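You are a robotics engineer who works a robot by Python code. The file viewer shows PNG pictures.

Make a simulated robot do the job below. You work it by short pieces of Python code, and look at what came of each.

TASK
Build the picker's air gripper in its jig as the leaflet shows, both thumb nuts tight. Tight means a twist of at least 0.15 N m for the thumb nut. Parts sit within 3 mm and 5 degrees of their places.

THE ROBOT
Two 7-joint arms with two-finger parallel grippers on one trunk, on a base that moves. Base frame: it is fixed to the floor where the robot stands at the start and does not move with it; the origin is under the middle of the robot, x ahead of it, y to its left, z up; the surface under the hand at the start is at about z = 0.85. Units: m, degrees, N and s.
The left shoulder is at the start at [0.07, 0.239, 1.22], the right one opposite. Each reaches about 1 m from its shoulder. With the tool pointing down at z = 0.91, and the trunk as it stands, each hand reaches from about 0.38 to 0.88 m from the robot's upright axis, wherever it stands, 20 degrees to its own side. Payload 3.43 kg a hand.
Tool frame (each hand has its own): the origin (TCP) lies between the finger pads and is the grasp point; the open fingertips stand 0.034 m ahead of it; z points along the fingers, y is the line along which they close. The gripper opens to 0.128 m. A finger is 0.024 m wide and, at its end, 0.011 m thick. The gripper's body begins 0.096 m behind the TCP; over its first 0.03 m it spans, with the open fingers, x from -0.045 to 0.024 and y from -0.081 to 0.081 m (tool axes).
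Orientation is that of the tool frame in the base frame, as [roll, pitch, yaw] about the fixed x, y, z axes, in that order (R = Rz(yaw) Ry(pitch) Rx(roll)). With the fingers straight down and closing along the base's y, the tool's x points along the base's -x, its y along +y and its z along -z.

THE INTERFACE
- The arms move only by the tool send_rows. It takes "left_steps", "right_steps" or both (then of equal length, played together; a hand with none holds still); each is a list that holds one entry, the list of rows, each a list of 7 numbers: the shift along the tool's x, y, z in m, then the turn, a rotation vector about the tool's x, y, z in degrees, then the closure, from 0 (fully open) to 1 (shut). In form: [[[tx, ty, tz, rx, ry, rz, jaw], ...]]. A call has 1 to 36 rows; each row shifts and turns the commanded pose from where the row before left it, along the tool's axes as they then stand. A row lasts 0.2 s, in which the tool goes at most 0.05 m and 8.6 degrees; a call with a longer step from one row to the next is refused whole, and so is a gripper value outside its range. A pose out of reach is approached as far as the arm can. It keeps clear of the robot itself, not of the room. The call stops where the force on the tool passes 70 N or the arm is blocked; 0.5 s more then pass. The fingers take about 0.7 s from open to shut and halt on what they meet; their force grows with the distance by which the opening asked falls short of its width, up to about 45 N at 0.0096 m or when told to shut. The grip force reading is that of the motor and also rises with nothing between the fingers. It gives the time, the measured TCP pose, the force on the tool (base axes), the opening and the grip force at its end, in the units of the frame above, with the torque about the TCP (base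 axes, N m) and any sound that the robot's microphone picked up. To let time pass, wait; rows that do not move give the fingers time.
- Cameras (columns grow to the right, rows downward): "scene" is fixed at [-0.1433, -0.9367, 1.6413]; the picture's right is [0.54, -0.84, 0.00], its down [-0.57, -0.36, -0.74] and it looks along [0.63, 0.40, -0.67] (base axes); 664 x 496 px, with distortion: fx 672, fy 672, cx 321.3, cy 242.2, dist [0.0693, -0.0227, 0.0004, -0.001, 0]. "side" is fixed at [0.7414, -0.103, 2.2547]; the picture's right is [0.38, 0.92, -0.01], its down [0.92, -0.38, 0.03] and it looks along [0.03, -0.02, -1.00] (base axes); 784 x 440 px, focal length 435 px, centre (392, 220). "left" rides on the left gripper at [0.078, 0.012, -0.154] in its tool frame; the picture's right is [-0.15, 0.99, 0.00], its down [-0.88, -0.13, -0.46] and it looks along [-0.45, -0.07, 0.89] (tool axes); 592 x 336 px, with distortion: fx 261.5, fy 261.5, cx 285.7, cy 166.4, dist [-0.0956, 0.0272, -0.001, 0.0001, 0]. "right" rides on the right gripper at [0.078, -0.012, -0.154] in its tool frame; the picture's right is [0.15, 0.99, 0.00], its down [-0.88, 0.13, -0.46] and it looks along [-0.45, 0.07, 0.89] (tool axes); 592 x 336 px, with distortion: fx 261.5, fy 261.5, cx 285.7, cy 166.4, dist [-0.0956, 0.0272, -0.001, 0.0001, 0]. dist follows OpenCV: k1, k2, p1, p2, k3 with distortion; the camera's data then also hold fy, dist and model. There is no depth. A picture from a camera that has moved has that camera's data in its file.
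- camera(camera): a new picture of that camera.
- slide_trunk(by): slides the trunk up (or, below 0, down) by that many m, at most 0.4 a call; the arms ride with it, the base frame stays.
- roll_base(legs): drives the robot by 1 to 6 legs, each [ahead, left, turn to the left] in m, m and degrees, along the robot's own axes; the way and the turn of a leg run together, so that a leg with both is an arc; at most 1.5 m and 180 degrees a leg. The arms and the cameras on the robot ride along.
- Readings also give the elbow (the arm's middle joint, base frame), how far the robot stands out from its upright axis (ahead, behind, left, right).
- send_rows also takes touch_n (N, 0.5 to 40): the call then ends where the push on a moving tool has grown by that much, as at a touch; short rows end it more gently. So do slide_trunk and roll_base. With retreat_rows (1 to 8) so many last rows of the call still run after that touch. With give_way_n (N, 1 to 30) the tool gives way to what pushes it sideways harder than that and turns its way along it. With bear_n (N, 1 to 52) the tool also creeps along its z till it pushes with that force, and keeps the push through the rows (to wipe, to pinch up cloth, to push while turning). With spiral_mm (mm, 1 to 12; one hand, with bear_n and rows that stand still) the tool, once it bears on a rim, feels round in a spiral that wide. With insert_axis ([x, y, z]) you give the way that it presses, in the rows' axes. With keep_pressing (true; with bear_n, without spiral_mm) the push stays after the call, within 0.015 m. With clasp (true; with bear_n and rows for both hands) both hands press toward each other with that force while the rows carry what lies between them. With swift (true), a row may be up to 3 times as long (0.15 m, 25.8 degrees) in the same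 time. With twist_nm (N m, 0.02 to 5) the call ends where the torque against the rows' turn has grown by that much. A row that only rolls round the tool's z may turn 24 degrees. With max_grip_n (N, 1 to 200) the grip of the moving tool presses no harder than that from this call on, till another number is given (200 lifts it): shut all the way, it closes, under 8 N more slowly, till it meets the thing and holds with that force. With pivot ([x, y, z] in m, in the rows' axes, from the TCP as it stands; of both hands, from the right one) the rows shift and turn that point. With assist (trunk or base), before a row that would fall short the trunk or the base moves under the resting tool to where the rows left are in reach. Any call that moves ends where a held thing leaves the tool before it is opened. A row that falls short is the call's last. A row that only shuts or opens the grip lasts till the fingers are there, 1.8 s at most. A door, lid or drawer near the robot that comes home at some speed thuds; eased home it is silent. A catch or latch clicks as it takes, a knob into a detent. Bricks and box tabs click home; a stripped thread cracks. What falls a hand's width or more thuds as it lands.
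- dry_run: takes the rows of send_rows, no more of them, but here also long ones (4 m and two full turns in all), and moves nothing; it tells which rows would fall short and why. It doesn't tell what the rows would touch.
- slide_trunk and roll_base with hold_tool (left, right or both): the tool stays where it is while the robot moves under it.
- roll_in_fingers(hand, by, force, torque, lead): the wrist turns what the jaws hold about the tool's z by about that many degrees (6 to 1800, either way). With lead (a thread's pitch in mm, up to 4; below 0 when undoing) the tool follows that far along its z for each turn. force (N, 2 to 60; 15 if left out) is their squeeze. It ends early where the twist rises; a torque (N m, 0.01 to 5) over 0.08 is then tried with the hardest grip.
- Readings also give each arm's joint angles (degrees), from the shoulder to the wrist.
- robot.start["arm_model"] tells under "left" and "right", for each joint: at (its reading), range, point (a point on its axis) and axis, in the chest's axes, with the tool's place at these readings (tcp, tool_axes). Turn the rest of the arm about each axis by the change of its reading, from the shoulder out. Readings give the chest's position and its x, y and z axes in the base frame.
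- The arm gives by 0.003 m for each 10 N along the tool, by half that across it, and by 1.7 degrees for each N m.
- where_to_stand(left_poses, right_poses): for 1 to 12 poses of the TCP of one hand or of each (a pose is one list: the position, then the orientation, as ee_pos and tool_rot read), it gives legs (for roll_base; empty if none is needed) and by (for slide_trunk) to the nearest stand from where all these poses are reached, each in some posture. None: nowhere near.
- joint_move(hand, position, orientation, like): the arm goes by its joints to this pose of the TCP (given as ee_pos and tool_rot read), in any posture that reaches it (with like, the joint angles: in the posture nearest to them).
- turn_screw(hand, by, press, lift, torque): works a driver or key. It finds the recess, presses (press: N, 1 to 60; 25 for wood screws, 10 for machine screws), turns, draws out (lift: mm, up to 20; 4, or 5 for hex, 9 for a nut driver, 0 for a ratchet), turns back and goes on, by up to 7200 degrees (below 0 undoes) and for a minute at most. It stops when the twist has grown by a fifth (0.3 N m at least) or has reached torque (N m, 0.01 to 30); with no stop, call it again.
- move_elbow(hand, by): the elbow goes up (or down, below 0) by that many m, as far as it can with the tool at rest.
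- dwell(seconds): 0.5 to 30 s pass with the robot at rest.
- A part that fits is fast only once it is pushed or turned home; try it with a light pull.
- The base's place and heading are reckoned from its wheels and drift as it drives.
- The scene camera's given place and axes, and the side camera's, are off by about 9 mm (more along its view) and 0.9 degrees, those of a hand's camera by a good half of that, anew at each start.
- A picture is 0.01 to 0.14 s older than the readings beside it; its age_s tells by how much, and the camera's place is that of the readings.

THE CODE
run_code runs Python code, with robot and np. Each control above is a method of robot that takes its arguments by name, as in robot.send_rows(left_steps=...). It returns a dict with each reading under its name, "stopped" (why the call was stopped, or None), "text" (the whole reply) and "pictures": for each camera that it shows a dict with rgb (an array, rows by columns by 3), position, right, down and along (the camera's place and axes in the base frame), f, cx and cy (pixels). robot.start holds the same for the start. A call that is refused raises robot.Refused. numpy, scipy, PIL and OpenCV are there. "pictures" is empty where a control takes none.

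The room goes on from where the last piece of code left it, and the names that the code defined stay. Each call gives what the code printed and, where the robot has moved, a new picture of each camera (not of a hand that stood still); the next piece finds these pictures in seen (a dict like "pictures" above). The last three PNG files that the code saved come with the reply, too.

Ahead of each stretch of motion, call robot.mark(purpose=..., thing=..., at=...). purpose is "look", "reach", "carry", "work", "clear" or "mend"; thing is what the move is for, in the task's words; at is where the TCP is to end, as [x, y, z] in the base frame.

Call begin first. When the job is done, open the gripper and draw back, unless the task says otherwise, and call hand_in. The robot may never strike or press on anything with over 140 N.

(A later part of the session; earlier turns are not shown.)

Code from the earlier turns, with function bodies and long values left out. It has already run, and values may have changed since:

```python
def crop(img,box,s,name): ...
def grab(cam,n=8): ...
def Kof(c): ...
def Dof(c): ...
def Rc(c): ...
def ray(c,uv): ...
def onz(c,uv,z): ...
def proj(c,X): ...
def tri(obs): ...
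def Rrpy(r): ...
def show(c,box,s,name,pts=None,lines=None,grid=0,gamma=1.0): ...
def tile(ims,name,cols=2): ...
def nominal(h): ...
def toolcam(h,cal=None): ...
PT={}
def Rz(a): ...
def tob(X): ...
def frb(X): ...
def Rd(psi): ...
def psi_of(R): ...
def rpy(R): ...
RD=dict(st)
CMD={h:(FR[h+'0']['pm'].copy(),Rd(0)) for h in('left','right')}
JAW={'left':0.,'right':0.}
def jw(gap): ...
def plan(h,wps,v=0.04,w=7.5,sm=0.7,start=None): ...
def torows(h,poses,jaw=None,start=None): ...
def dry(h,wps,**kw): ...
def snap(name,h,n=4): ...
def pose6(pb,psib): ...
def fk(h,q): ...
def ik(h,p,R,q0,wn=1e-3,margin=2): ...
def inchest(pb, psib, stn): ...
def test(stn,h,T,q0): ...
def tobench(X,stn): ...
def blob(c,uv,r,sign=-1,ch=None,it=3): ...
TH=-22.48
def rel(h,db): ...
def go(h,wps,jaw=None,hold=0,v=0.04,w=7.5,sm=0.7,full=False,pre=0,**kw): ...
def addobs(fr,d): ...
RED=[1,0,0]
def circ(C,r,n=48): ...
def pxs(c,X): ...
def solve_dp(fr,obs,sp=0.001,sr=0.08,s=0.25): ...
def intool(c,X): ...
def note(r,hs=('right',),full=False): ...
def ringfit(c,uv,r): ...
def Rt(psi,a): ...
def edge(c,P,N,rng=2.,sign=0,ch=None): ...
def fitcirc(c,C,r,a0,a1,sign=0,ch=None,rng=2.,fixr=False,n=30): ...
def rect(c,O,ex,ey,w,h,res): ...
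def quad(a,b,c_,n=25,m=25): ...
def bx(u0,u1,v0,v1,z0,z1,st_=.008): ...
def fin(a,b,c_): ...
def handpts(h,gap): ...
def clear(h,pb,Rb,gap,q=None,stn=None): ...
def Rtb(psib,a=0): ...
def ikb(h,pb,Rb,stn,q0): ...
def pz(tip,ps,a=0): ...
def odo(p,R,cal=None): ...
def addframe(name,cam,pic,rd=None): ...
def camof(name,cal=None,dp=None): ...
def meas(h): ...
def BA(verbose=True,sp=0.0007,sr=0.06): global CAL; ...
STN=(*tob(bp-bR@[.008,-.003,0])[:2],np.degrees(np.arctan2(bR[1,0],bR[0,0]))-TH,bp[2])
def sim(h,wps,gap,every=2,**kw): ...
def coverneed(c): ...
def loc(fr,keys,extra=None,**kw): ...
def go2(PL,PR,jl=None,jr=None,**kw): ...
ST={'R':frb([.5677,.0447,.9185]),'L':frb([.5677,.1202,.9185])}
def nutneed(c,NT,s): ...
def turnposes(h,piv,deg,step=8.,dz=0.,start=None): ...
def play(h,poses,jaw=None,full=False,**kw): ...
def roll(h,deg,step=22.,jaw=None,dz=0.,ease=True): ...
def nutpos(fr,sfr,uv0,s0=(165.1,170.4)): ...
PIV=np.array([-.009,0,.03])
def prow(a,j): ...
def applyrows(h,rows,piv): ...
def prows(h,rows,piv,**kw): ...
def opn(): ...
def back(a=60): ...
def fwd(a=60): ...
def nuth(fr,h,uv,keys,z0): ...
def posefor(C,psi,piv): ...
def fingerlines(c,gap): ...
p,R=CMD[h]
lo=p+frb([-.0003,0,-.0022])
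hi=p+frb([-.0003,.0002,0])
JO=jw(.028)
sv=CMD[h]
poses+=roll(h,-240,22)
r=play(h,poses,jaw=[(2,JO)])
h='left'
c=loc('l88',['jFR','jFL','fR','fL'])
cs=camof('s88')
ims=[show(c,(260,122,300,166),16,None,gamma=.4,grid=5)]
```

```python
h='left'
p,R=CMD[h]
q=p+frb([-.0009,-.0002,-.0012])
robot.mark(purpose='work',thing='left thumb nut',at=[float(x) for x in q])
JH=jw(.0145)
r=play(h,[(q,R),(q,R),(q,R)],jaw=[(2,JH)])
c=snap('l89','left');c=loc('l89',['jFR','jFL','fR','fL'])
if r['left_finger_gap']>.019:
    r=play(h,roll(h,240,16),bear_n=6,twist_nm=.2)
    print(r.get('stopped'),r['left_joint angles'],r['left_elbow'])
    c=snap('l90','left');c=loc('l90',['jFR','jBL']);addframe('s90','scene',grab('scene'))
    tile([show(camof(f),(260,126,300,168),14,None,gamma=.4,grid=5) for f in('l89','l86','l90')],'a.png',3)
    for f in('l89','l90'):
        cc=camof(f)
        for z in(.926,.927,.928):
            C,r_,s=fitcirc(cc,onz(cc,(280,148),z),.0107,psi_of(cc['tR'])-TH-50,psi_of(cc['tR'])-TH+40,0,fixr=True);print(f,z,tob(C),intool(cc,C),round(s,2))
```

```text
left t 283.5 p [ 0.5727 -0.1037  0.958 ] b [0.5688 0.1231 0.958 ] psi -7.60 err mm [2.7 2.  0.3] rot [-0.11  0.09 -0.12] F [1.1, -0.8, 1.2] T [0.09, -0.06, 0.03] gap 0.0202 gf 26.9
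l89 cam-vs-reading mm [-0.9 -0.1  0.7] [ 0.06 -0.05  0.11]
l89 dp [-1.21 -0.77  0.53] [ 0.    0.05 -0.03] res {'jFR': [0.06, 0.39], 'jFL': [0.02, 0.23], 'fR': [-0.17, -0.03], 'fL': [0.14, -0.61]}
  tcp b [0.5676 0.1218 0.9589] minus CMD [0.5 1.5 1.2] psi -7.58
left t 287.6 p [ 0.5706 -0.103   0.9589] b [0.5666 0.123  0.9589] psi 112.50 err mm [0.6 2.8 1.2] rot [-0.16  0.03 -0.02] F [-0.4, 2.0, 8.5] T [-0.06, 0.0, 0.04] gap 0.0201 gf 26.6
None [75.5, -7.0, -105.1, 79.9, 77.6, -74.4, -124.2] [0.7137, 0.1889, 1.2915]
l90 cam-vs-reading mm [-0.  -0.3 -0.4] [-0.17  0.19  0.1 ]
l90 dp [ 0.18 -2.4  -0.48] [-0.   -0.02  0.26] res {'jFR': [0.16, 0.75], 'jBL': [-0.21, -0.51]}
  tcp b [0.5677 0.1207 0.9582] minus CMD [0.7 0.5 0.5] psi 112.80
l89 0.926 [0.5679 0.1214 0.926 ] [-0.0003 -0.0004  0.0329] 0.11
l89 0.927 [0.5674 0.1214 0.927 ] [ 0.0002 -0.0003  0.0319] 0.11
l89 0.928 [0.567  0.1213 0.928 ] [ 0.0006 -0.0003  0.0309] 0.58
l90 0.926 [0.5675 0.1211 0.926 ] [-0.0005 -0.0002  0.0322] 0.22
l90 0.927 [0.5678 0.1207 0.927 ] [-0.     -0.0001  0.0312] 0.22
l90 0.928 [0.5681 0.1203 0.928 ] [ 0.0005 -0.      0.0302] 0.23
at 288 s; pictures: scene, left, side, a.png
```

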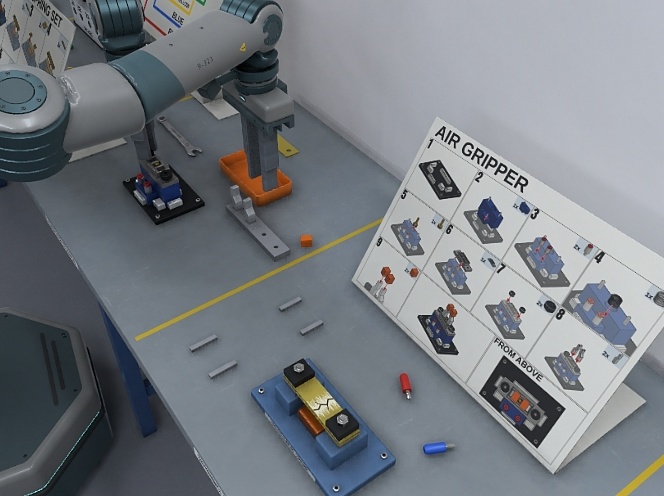

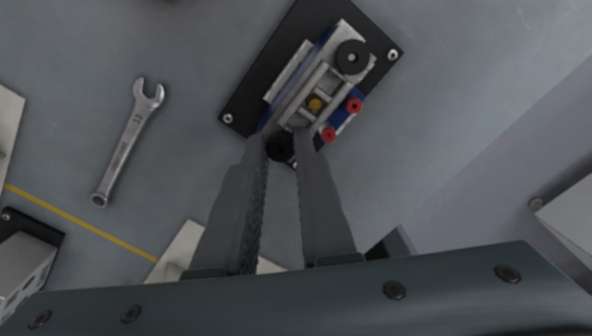

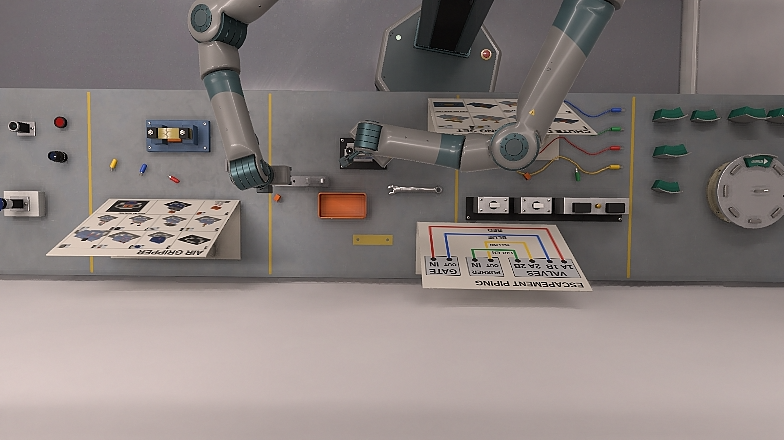

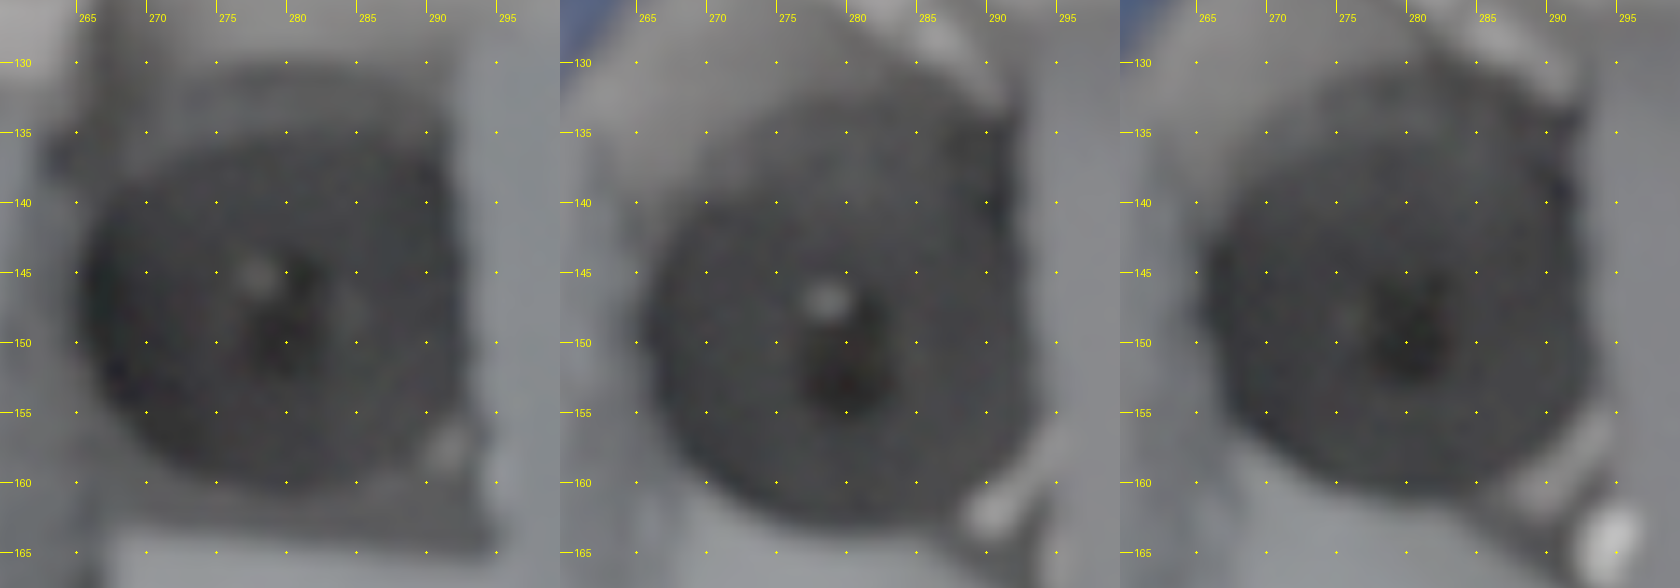

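```python
h='left'
p,R=CMD[h]
robot.mark(purpose='work',thing='left thumb nut',at=[float(x) for x in p+[0,0,.001]])
r=play(h,[(p+[0,0,.002],R),(p+[0,0,.004],R),(p+[0,0,.004],R),(p+[0,0,.004],R),(p+[0,0,.004],R)])
print(r.get('left_mean force'))
c=snap('l91','left');c=loc('l91',['jFR','jBL'])
for f in('l90','l91'):
    c=camof(f);print(f,tob(c['tp']),c['tR'][:,2])
    for k in('fR','fL'):
        uv=proj(c,PT[k])[0];b=blob(c,blob(c,uv,8,1,[1,-.3,-.7],it=2),3,-1,RED,it=4);print('  ',k,b,tob(onz(c,b,PT[k][2])))
    b=blob(c,proj(c,frb([.5678,.0824,.9235]))[0],5,1,[1,1,-2]);print('   pt',b,tob(onz(c,b,.9235)))
    C,r_,s=fitcirc(c,onz(c,(280,149),c['tp'][2]-.031),.0107,psi_of(c['tR'])-TH-50,psi_of(c['tR'])-TH+40,0,fixr=True);print('   nut',tob(C),intool(c,C))
tile([show(camof(f),(250,100,340,170),9,None,gamma=.5,grid=10) for f in('l90','l91')],'a.png',2)
```

```text
left t 288.6 p [ 0.5709 -0.1032  0.959 ] b [0.567  0.1229 0.959 ] psi 112.40 err mm [ 0.9  2.6 -2.7] rot [-0.18  0.35 -0.12] F [-1.1, 0.5, 0.1] T [-0.03, 0.07, -0.04] gap 0.0201 gf 27.0
[-1.02, 0.18, -0.17]
l91 cam-vs-reading mm [ 0.7  1.  -0.5] [ 0.18 -0.09 -0.1 ]
l91 dp [-0.06 -2.85 -0.24] [-0.01 -0.01  0.08] res {'jFR': [0.06, 0.26], 'jBL': [-0.1, -0.17]}
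  tcp b [0.5682 0.1209 0.9585] minus CMD [ 1.1  0.6 -3.2] psi 112.43
l90 [0.5677 0.1207 0.9582] [-0.0018 -0.0042 -1.    ]
   fR (354.07, 105.77) [0.5363 0.0683 0.8995]
   fL (328.38, 134.88) [0.5366 0.0981 0.8992]
   pt (314.8, 103.5) [0.5673 0.0821 0.9235]
   nut [0.5679 0.1206 0.9272] [ 0.0001 -0.0001  0.031 ]
l91 [0.5682 0.1209 0.9585] [-0.0051 -0.0017 -1.    ]
   fR (353.9, 105.0) [0.5366 0.0683 0.8995]
   fL (328.35, 134.29) [0.5368 0.0983 0.8992]
   pt (314.37, 103.07) [0.5677 0.0822 0.9235]
   nut [0.5682 0.1208 0.9275] [ 0.0001 -0.0001  0.031 ]
at 289 s; pictures: scene, side, a.png
```

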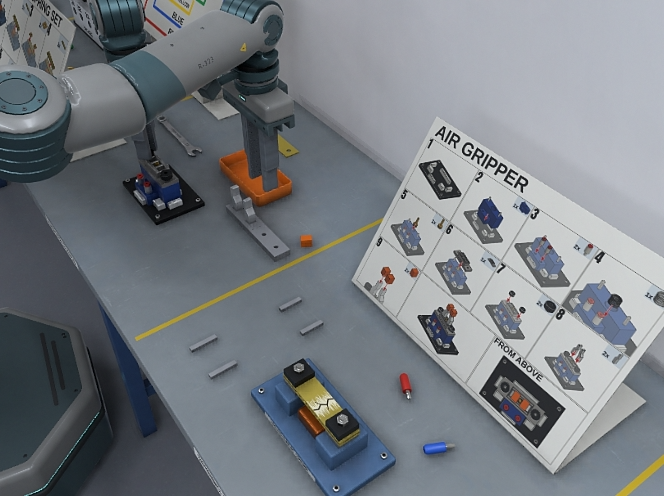

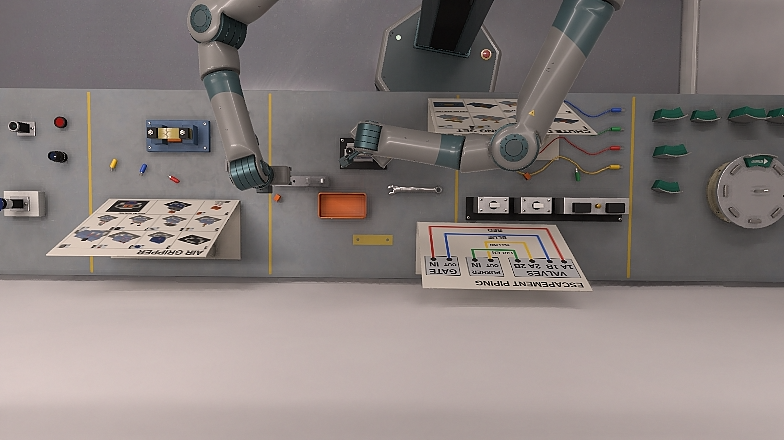

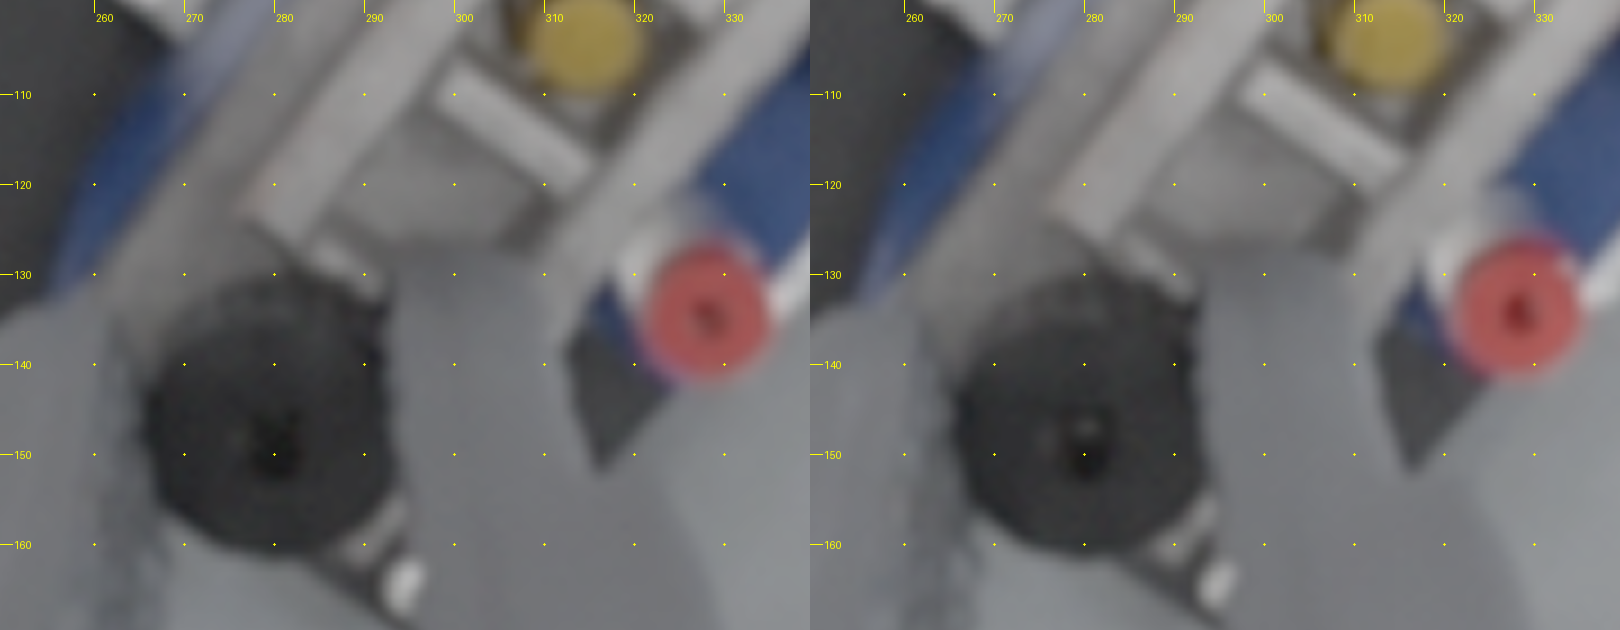

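```python
h='left'
p,R=CMD[h];CMD[h]=(np.r_[p[:2],.9578],R)
JC=jw(.017);JO=jw(.028)
robot.mark(purpose='work',thing='left thumb nut',at=[float(x) for x in CMD[h][0]])
def seq(h,parts):
    sv=CMD[h];poses=[];jaw=[]
    for kind,a in parts:
        if kind=='jaw': jaw.append((len(poses),a));poses.append(CMD[h])
        elif kind=='still': poses+=[CMD[h]]*a
        elif kind=='shift': poses.append((CMD[h][0]+frb(a),CMD[h][1]))
        elif kind=='roll': poses+=roll(h,*a)
        CMD[h]=poses[-1]
    CMD[h]=sv;return poses,jaw
def lookL(fr,z0):
    c=snap(fr,'left');c=loc(fr,['jFR','jFL','fR','fL'])
    print(clear('left',tob(c['tp']),Rz(-TH)@c['tR'],.028,np.array(RD['left_joint angles']),STN))
    a=psi_of(c['tR'])-TH
    for z in(z0-.001,z0,z0+.001):
        C,r_,s=fitcirc(c,np.r_[ST['L'][:2],z],.0107,a-60,a+50,0,fixr=True);print('  ',z,tob(C),intool(c,C),round(s,2))
    print('   pt',tob(onz(c,blob(c,proj(c,frb([.567,.083,.9235]))[0],5,1,[1,1,-2]),.9235)))
    return c
poses,jaw=seq(h,[('jaw',JO),('roll',(-210,22))])
r=play(h,poses,jaw=jaw)
c=lookL('l92',.9265)
tile([show(camof(f),(250,110,310,170),10,None,gamma=.45,grid=10) for f in('l88','l92')],'a.png',2)
```

```text
left t 291.8 p [ 0.5718 -0.1031  0.9597] b [0.5678 0.1234 0.9597] psi -37.60 err mm [1.8 2.6 1.9] rot [-0.49 -0.3  -0.13] F [-0.4, 0.1, -0.7] T [-0.02, 0.0, 0.01] gap 0.0278 gf 0.1
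l92 cam-vs-reading mm [ 0.2 -0.4  0.6] [0.23 0.08 0.04]
l92 dp [-1.13 -0.73 -0.2 ] [-0.01  0.03  0.03] res {'jFR': [0.0, 0.01], 'jFL': [0.25, 0.19], 'fR': [-0.01, 0.05], 'fL': [-0.15, -0.22]}
  tcp b [0.5672 0.1221 0.9598] minus CMD [0.1 1.9 2. ] psi -37.56
 | arm chute 20 q [ 60.  -6. -84.  80.  58. -93.  79.] elbow [0.56 0.46 1.2 ]
   0.9255 [0.5678 0.1214 0.9255] [-0.0005 -0.0004  0.0343] 0.2
   0.9265 [0.5674 0.1216 0.9265] [-0.     -0.0004  0.0333] 0.2
   0.9275 [0.5669 0.1218 0.9275] [ 0.0005 -0.0003  0.0323] 0.23
   pt [0.5642 0.0826 0.9235]
at 292 s; pictures: scene, left, side, a.png
```

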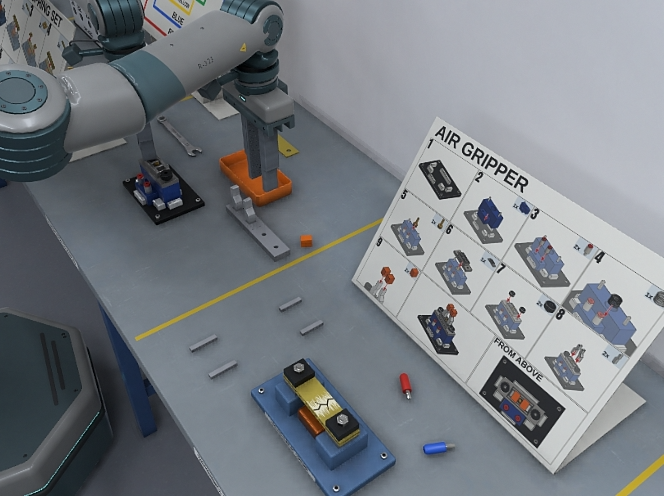

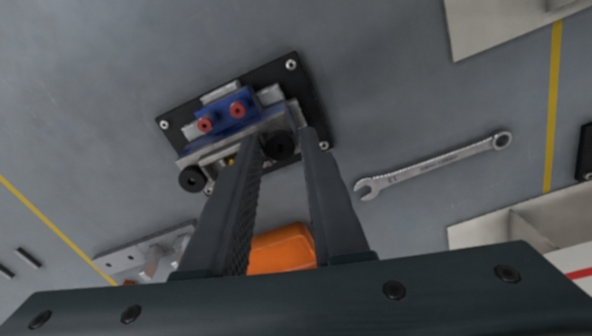

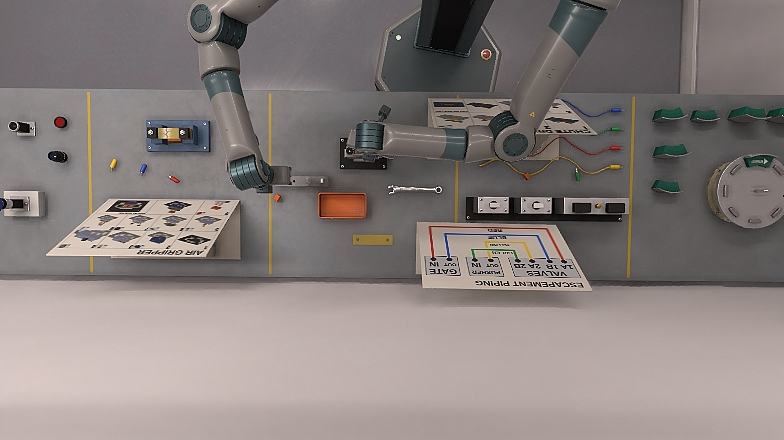

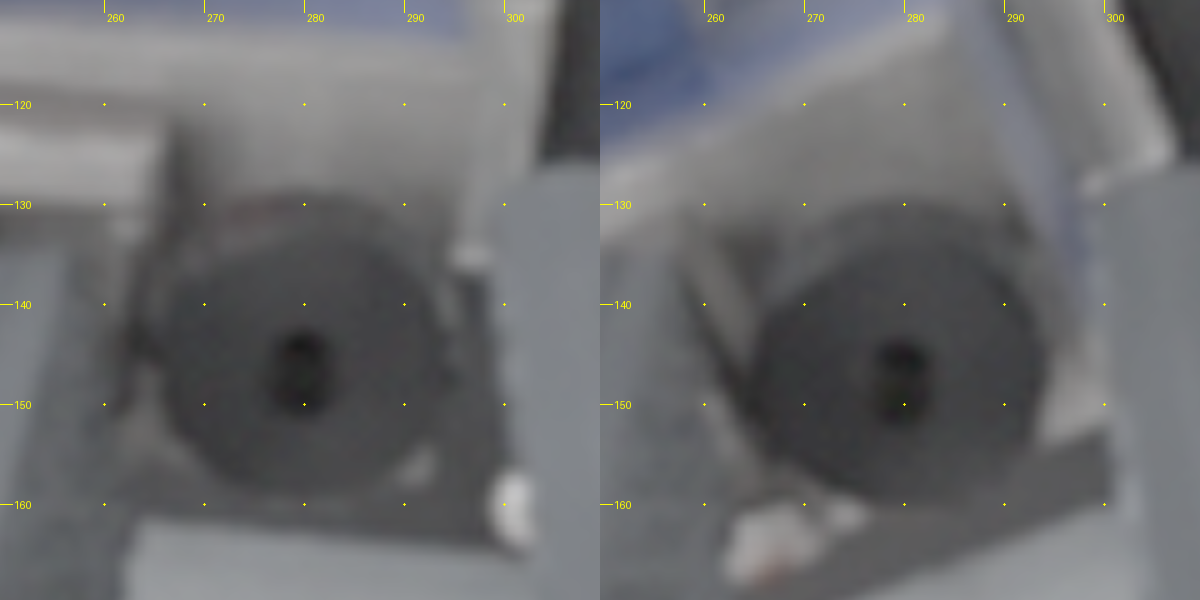

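```python
h='left'
robot.mark(purpose='work',thing='left thumb nut',at=[float(x) for x in CMD[h][0]])
r=robot.move_elbow(hand='left',by=.12);note(r,(h,));print(r['left_joint angles'],r['left_elbow'],r.get('stopped'))
c=lookL('l93',.9265)
```

```text
left t 293.2 p [ 0.5695 -0.1035  0.96  ] b [0.5658 0.1222 0.96  ] psi -37.60 err mm [-0.5  2.3  2.2] rot [-0.29 -0.2  -0.12] F [0.4, 0.2, -0.4] T [0.0, 0.02, 0.03] gap 0.0278 gf 0.1
[78.7, -8.0, -109.7, 80.2, 81.0, -70.2, 86.9] [0.7172, 0.1857, 1.3139] None
l93 cam-vs-reading mm [ 1.6 -1.3 -0.5] [-0.   -0.07 -0.  ]
l93 dp [-0.18 -0.09 -0.36] [0.01 0.02 0.01] res {'jFR': [0.02, 0.16], 'jFL': [0.2, 0.18], 'fR': [-0.09, -0.07], 'fL': [-0.09, -0.22]}
  tcp b [0.5666 0.1217 0.9593] minus CMD [-0.4  1.4  1.5] psi -37.59
 | arm chute 87 q [  79.   -8. -110.   80.   81.  -70.   87.] elbow [0.59 0.44 1.31]
   0.9255 [0.5678 0.1214 0.9255] [-0.001   0.0001  0.0339] 0.2
   0.9265 [0.5673 0.1216 0.9265] [-0.0005  0.0002  0.0329] 0.21
   0.9275 [0.5669 0.1218 0.9275] [0.     0.0003 0.0318] 0.22
   pt [0.5639 0.0827 0.9235]
at 293 s; pictures: scene, side
```

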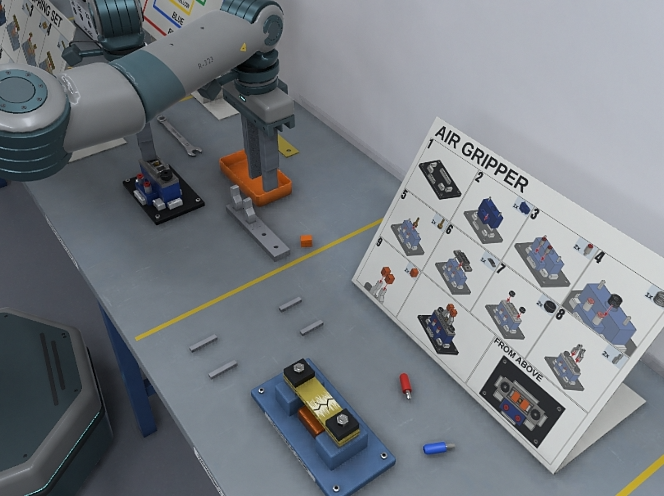

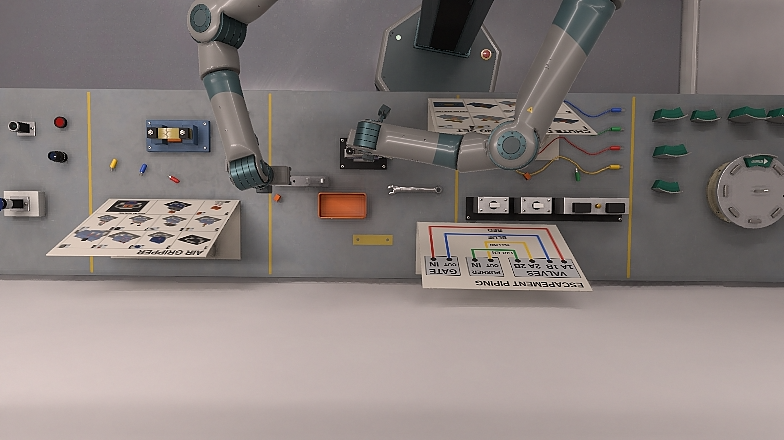

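```python
h='left'
robot.mark(purpose='work',thing='left thumb nut',at=[float(x) for x in rel(h,[.0005,0,-.0014])])
poses,jaw=seq(h,[('shift',[.0005,0,-.0014]),('jaw',JC),('roll',(220,19)),('still',1),('jaw',JO),('roll',(-220,19))])
print(len(poses))
r=play(h,poses,jaw=jaw,twist_nm=.12);print(r.get('stopped'))
if not r.get('stopped'):
    c=lookL('l94',.926)
    tile([show(camof(f),(250,110,310,170),10,None,gamma=.45,grid=10) for f in('l93','l94')],'a.png',2)
```

```text
30
left t 300.1 p [ 0.5719 -0.1044  0.9583] b [0.5683 0.1222 0.9583] psi -37.60 err mm [1.4 1.5 1.9] rot [ 0.01 -0.3  -0.12] F [0.2, 0.4, 0.3] T [0.04, 0.01, 0.02] gap 0.0283 gf 0.1
None
l94 cam-vs-reading mm [-0.6  0.   0.9] [ 0.03 -0.12  0.09]
l94 dp [-0.09 -0.25 -0.85] [-0.03  0.01  0.03] res {'jFR': [0.07, -0.18], 'jFL': [0.23, 0.03], 'fR': [-0.16, 0.21], 'fL': [-0.09, -0.07]}
  tcp b [0.5681 0.1218 0.9579] minus CMD [0.5 1.6 1.5] psi -37.53
 | arm chute 89 q [  79.   -8. -110.   80.   81.  -70.   87.] elbow [0.59 0.44 1.31]
   0.925 [0.5678 0.1212 0.925 ] [ 0.0002 -0.0008  0.0329] 0.24
   0.926 [0.5673 0.1214 0.926 ] [ 0.0007 -0.0008  0.0319] 0.25
   0.927 [0.5669 0.1216 0.927 ] [ 0.0012 -0.0007  0.0309] 0.25
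   pt [0.5643 0.0828 0.9235]
at 300 s; pictures: scene, side, a.png
```

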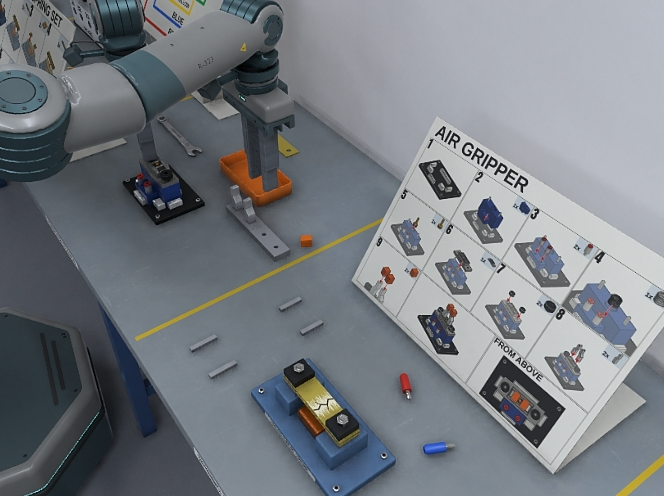

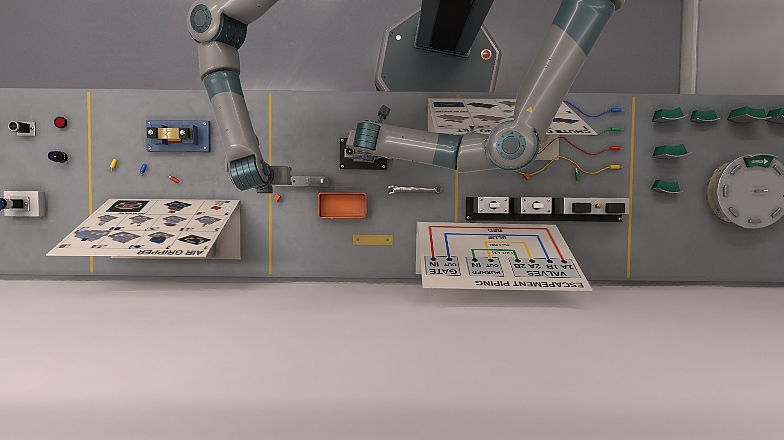

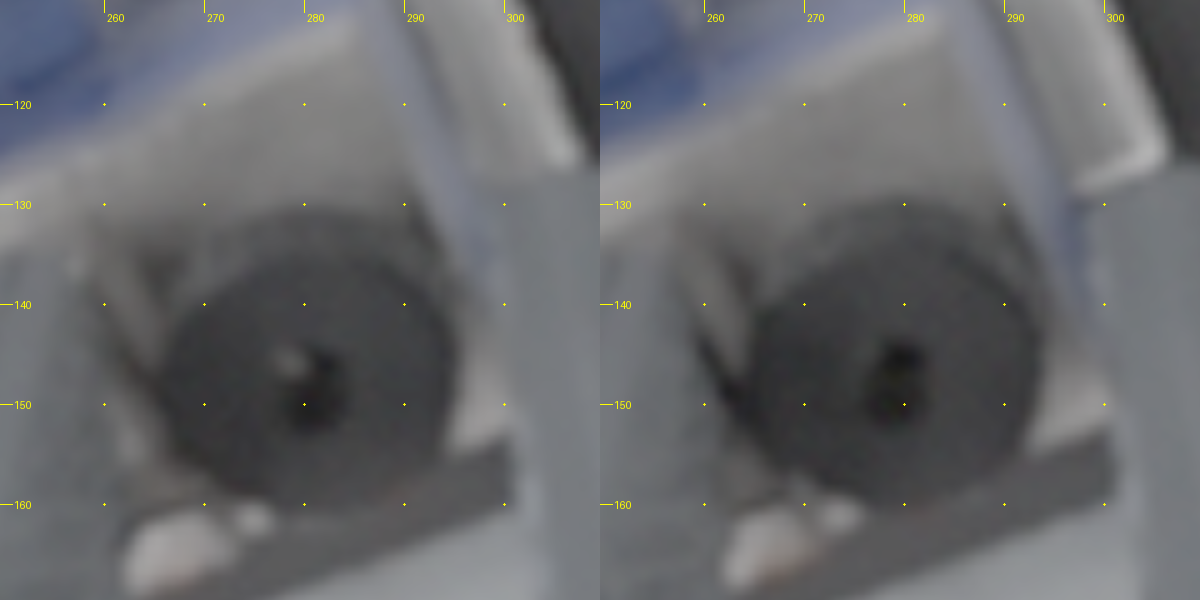

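```python
h='left'
robot.mark(purpose='work',thing='left thumb nut',at=[float(x) for x in CMD[h][0]])
poses,jaw=seq(h,[('jaw',JC),('roll',(220,19)),('still',1),('jaw',JO),('roll',(-220,19))])
r=play(h,poses,jaw=jaw,twist_nm=.12);print(r.get('stopped'))
if not r.get('stopped'):
    c=lookL('l95',.9253)
    if .9573<c['tp'][2]<.9586:
        poses,jaw=seq(h,[('jaw',JC),('roll',(220,19)),('still',1),('jaw',JO),('roll',(-145,19)),('shift',[0,.002,0]),('shift',[0,.003,-.002]),('shift',[0,.0025,-.003]),('shift',[0,.001,-.0025])])
        r=play(h,poses,jaw=jaw,twist_nm=.12);print(r.get('stopped'),r['left_joint angles'],r['left_elbow'])
        c=snap('l96','left');addframe('s96','scene',grab('scene'))
        show(c,(200,60,360,240),6,'a.png',gamma=.6,grid=10,pts=[proj(c,PT[k])[0] for k in('jFR','jFL','jBR','jBL','fR','fL')])
        show(camof('s96'),(125,130,185,190),14,'b.png',gamma=.55,grid=10)
```

```text
left t 306.9 p [ 0.5716 -0.1042  0.9581] b [0.568  0.1223 0.9581] psi -37.50 err mm [1.2 1.7 1.7] rot [-0.25 -0.48 -0.02] F [0.4, 0.2, 1.9] T [-0.02, 0.04, -0.03] gap 0.0283 gf 0.1
None
l95 cam-vs-reading mm [0.1 0.  0.2] [ 0.07  0.11 -0.03]
l95 dp [-0.52  0.19 -0.5 ] [-0.06  0.04 -0.  ] res {'jFR': [0.54, -0.14], 'jFL': [0.34, -0.08], 'fR': [-0.27, 0.24], 'fL': [-0.38, -0.0]}
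  tcp b [0.5675 0.1223 0.9577] minus CMD [-0.1  2.1  1.3] psi -37.52
 | arm chute 90 q [  79.   -8. -110.   80.   82.  -70.   87.] elbow [0.6  0.44 1.32]
   0.9243 [0.5674 0.121  0.9243] [-0.     -0.0013  0.0334] 0.26
   0.9253 [0.5669 0.1212 0.9253] [ 0.0005 -0.0012  0.0323] 0.25
   0.9263 [0.5665 0.1214 0.9263] [ 0.001  -0.0011  0.0313] 0.25
   pt [0.564  0.083  0.9235]
left t 313.6 p [ 0.5751 -0.0964  0.9488] b [0.5683 0.1309 0.9488] psi -112.80 err mm [ 1.5  1.7 -0.1] rot [-0.12  0.02 -0.32] F [-0.4, 0.2, 0.6] T [0.0, -0.01, -0.02] gap 0.0282 gf 0.0
None [80.9, -8.0, -113.5, 80.9, 83.8, -66.7, 12.3] [0.7185, 0.183, 1.3264]
l96 cam-vs-reading mm [-0.1 -0.4  0.9] [ 0.07 -0.06  0.19]
at 314 s; pictures: scene, left, side, a.png, b.png
```

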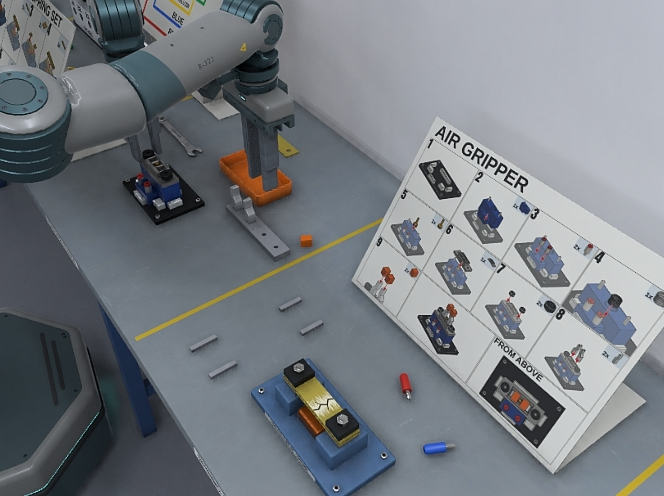

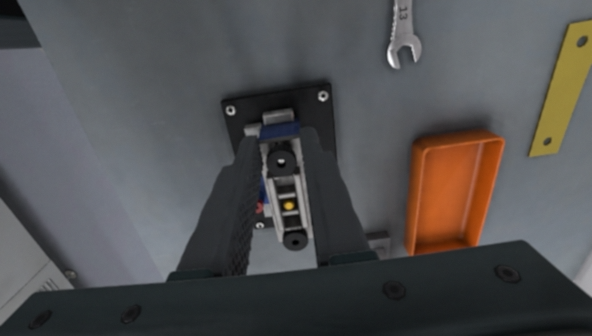

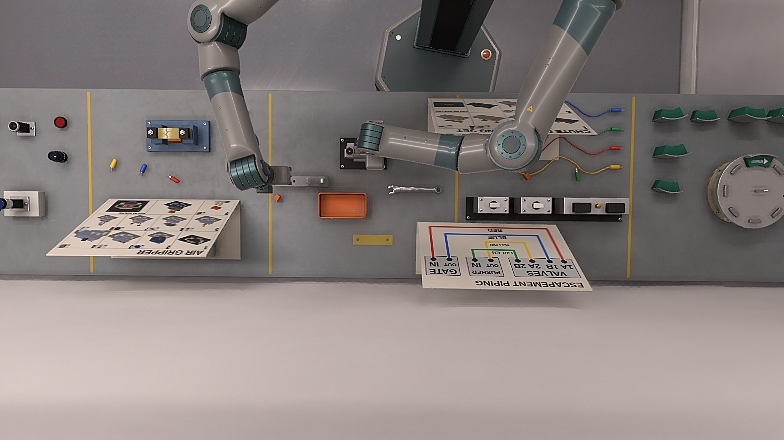

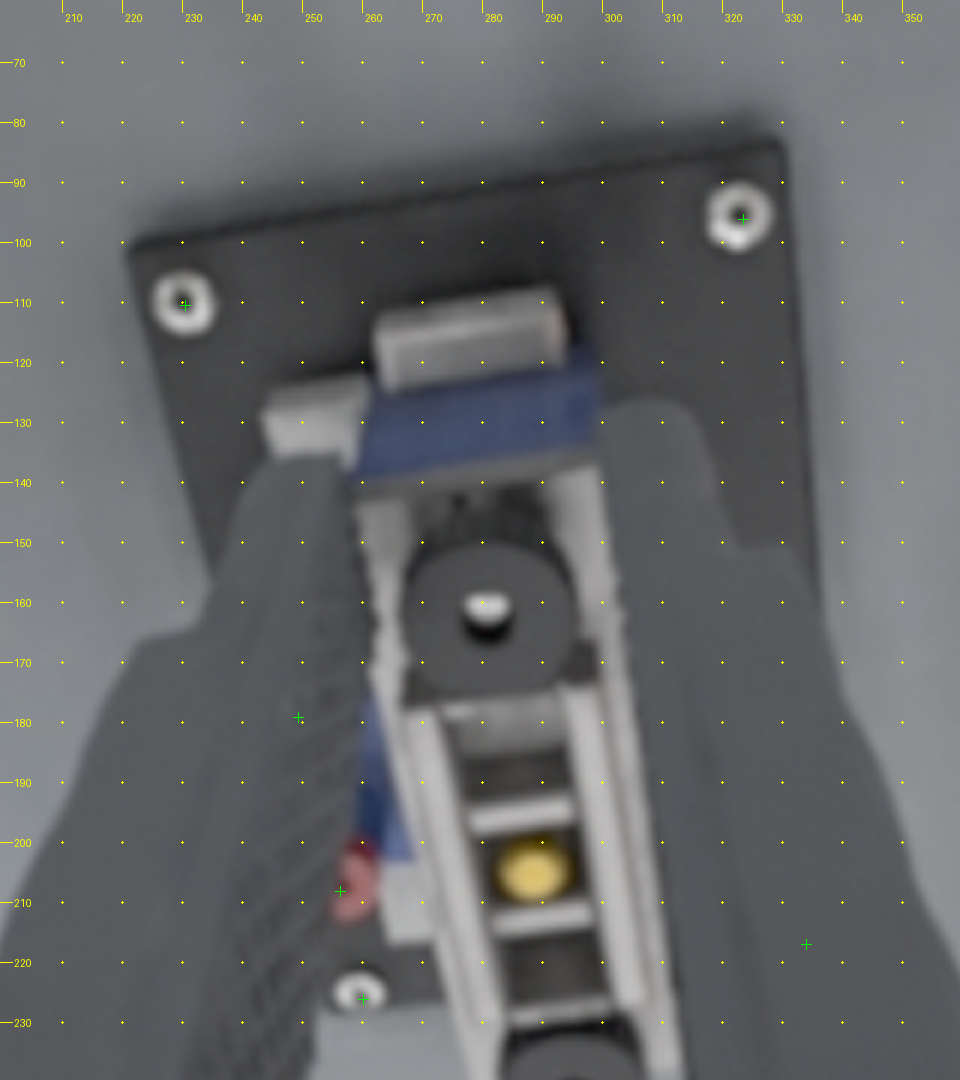

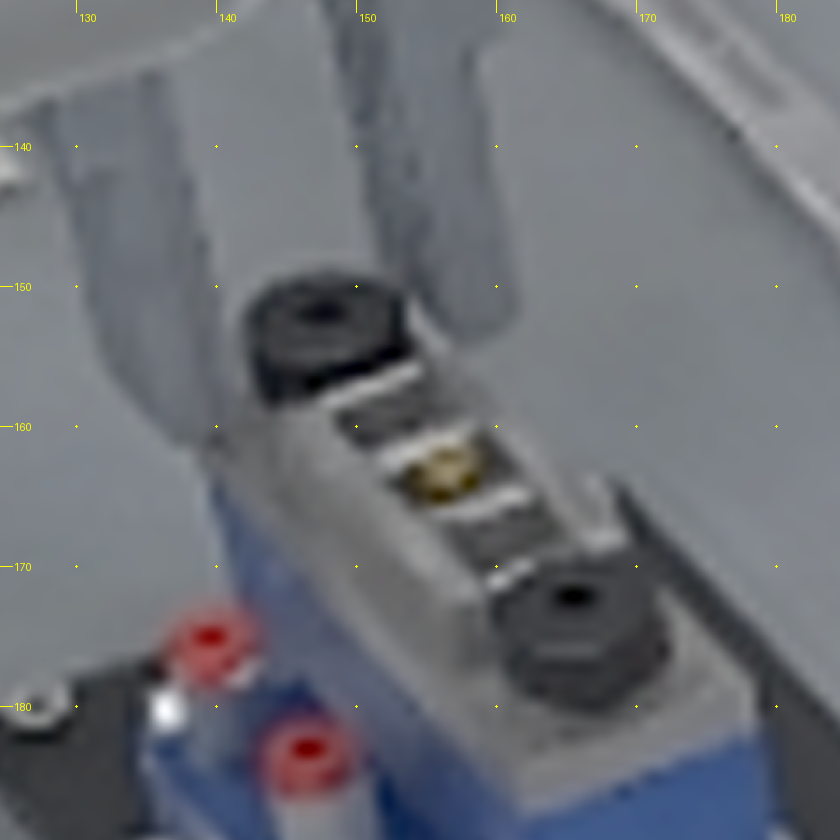

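```python
c=loc('l96',['jFL','jBL','jFR'])
X=nutpos('l96','s96',(281.1,162.7),(147.5,152))
XR=nutpos('l96','s96',blob(c,(295.5,242),3),(165.3,172.2))
for z in(.924,.925,.926):
    C,r_,s=fitcirc(c,onz(c,(281.1,162.7),z),.0107,-180,0,0,fixr=True);print(z,tob(C),intool(c,C),round(s,2))
print('guide end',tob(onz(c,(266.5,177.8),.922)),tob(onz(c,(298.5,173.6),.922)))
show(c,(260,135,305,185),16,'a.png',gamma=.5,grid=5)
```

```text
l96 dp [-0.16 -1.07 -1.22] [ 0.04 -0.04 -0.01] res {'jFL': [0.26, -0.38], 'jBL': [-0.34, -0.07], 'jFR': [0.04, 1.15]}
  tcp b [0.5686 0.1296 0.948 ] minus CMD [ 1.   0.9 -0.9] psi -112.72
l96 (147.62, 151.66) [0.5684 0.1223 0.9254] [0.0002 0.0002] tool [-0.0073 -0.0002  0.0226]
l96 (165.51, 172.25) [0.5678 0.0466 0.9235] [0.0002 0.0002] tool [-0.083  -0.0005  0.0245]
0.924 [0.568  0.1212 0.924 ] [-0.0084 -0.0005  0.024 ] 0.49
0.925 [0.5681 0.1218 0.925 ] [-0.0078 -0.0005  0.023 ] 0.48
0.926 [0.5682 0.1224 0.926 ] [-0.0072 -0.0004  0.022 ] 0.48
guide end [0.5556 0.1103 0.922 ] [0.5788 0.1101 0.922 ]
at 314 s; pictures: a.png
```

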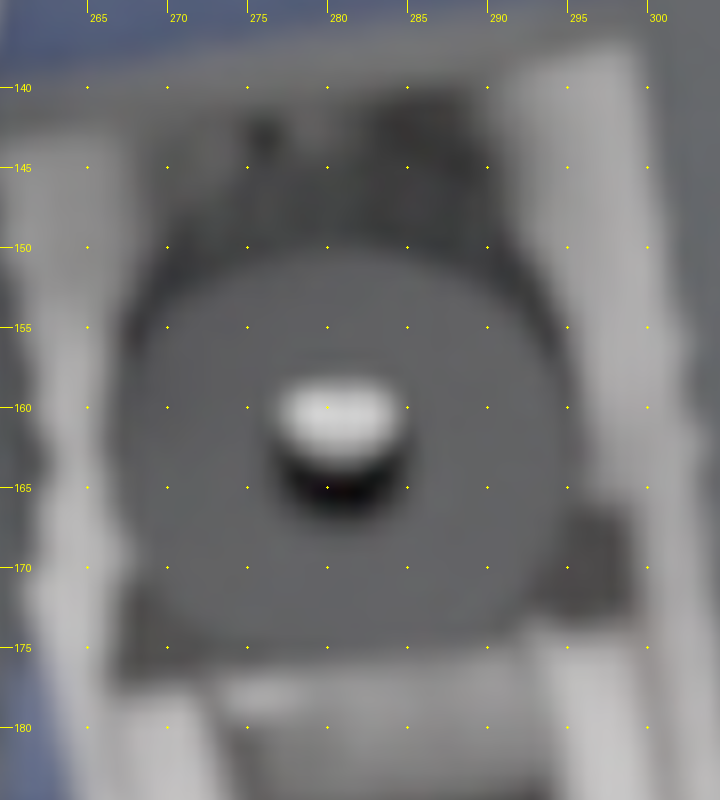

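```python
h='left'
JO,JC=jw(.0275),jw(.017);STEP=12
robot.mark(purpose='work',thing='left thumb nut',at=[float(x) for x in CMD[h][0]])
r=prows(h,[[.0014,-.0003,-.002,0,0,0,JAW[h]]]+[w[:6]+[JAW[h]] for w in back(29)]+fwd(58)+opn()+back(58)+fwd(58),PIV,twist_nm=.11)
c=snap('l97','left')
show(c,(220,80,350,240),6,'a.png',gamma=.6,grid=10)
print(r['left_elbow'])
```

```text
left t 320.5 p [ 0.5794 -0.098   0.9527] b [0.5728 0.131  0.9527] psi -141.70 err mm [1.9 1.4 1.8] rot [-0.32 -0.13 -0.22] F [-1.4, -2.3, -0.6] T [-0.04, 0.03, 0.06] gap 0.0206 gf 17.7
   stopped: None dt 6.9
l97 cam-vs-reading mm [-1.3  0.4  0.3] [ 0.1  -0.06  0.08]
[0.7177, 0.1823, 1.3341]
at 321 s; pictures: scene, left, side, a.png
```

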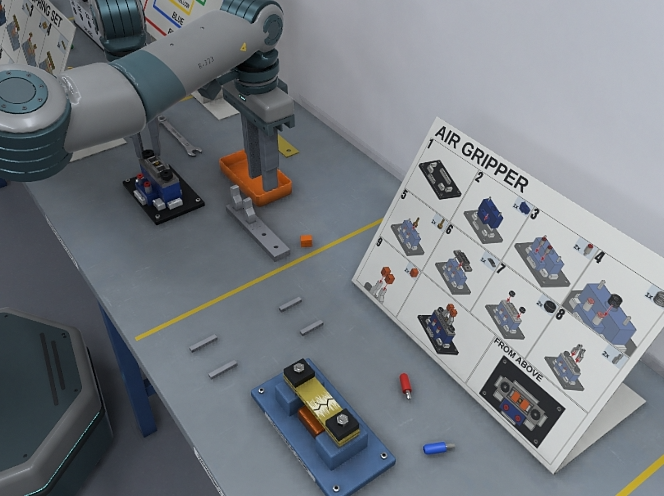

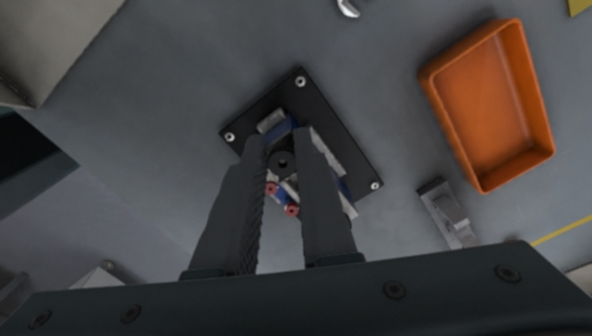

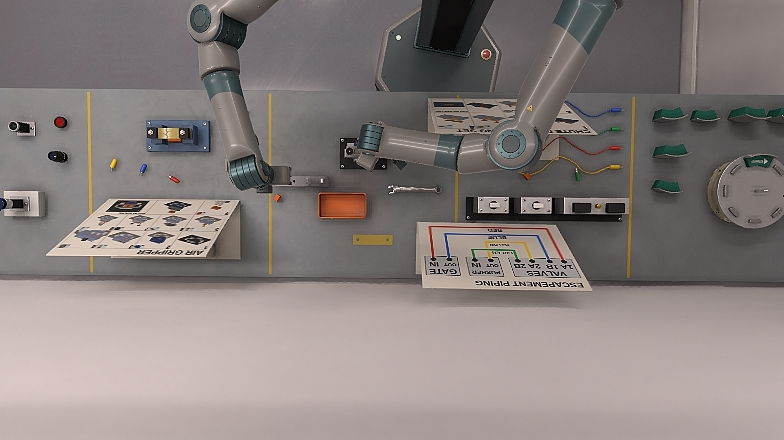

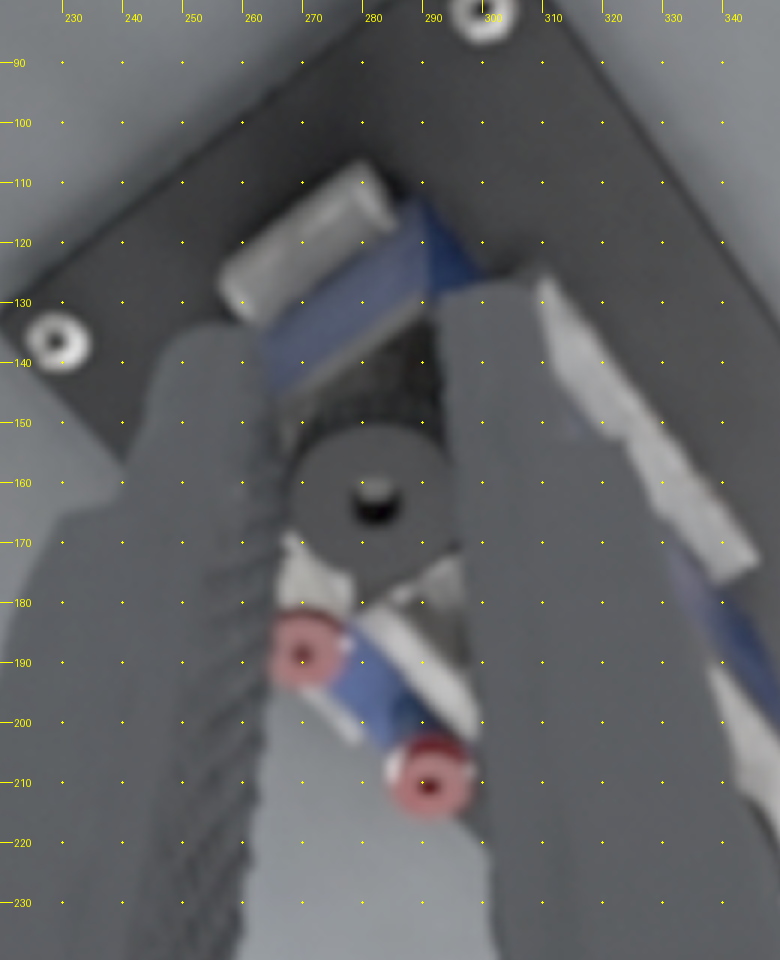

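```python
h='left'
def tnut(r,h,piv):
    R=Rrpy(r[h+'_tool_rot']);d=R@(piv*[1,1,0]);F=np.array(r[h+'_force']);return r[h+'_ft_torque'][2]-(d[0]*F[1]-d[1]*F[0])
for k in range(10):
    r=prows(h,opn()+back(58)+fwd(58),PIV,twist_nm=.3);t=tnut(r,h,PIV);print('   twist on the nut %.2f'%t)
    if r.get('stopped') or r.get('heard') or t>.09: break
c=snap('l98','left')
show(c,(220,80,350,240),6,'a.png',gamma=.6,grid=10)
print(r['left_elbow'])
```

```text
left t 324.5 p [ 0.5795 -0.098   0.9523] b [0.5729 0.1311 0.9523] psi -141.30 err mm [2.  1.4 1.4] rot [-0.23  0.07  0.18] F [-1.9, -4.4, 0.0] T [-0.05, 0.06, -0.01] gap 0.0207 gf 14.2
   stopped: None dt 4.0
   twist on the nut -0.03
left t 328.4 p [ 0.5799 -0.0975  0.9527] b [0.5731 0.1317 0.9527] psi -141.60 err mm [2.4 1.9 1.8] rot [-0.32 -0.13 -0.12] F [3.0, -0.5, 0.9] T [0.0, -0.05, 0.07] gap 0.0202 gf 13.0
   stopped: None dt 3.9
   twist on the nut 0.05
left t 332.3 p [ 0.5795 -0.0977  0.953 ] b [0.5728 0.1313 0.953 ] psi -141.30 err mm [2.  1.7 2.1] rot [-0.21 -0.43  0.17] F [2.2, -1.3, 0.0] T [0.04, -0.01, 0.02] gap 0.0202 gf 13.6
   stopped: None dt 3.9
   twist on the nut -0.00
left t 336.2 p [ 0.5779 -0.0967  0.9528] b [0.571  0.1316 0.9528] psi -141.40 err mm [0.4 2.6 1.9] rot [-0.21  0.21  0.08] F [-1.5, -2.5, 1.6] T [-0.09, 0.09, 0.03] gap 0.0202 gf 13.8
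   stopped: None dt 3.9
   twist on the nut 0.02
left t 340.2 p [ 0.5794 -0.098   0.952 ] b [0.5728 0.131  0.952 ] psi -141.30 err mm [1.9 1.4 1.1] rot [-0.01  0.12  0.18] F [-2.4, -0.2, -0.1] T [0.0, 0.05, 0.05] gap 0.0202 gf 13.0
   stopped: None dt 4.0
   twist on the nut 0.06
left t 344.3 p [ 0.579  -0.0984  0.9518] b [0.5726 0.1305 0.9518] psi -141.70 err mm [1.5 1.  0.9] rot [-0.4  -0.19 -0.22] F [0.0, -2.7, 0.0] T [-0.06, -0.02, 0.01] gap 0.0204 gf 14.2
   stopped: None dt 4.1
   twist on the nut -0.01
left t 348.3 p [ 0.5781 -0.0991  0.951 ] b [0.5721 0.1294 0.951 ] psi -141.70 err mm [0.6 0.2 0.1] rot [-0.4  -0.19 -0.22] F [-1.2, -3.0, -1.1] T [-0.06, -0.03, 0.01] gap 0.0204 gf 13.4
   stopped: None dt 4.0
   twist on the nut -0.00
left t 352.3 p [ 0.5791 -0.0986  0.9528] b [0.5728 0.1303 0.9528] psi -141.20 err mm [1.6 0.8 1.9] rot [-0.14 -0.37  0.27] F [0.4, 0.7, 0.1] T [0.01, -0.01, 0.11] gap 0.0201 gf 16.5
   stopped: None dt 4.0
   twist on the nut 0.11
l98 cam-vs-reading mm [-0.7  1.1 -0.6] [-0.09 -0.01 -0.12]
[0.7199, 0.1826, 1.3319]
at 352 s; pictures: scene, side, a.png
```

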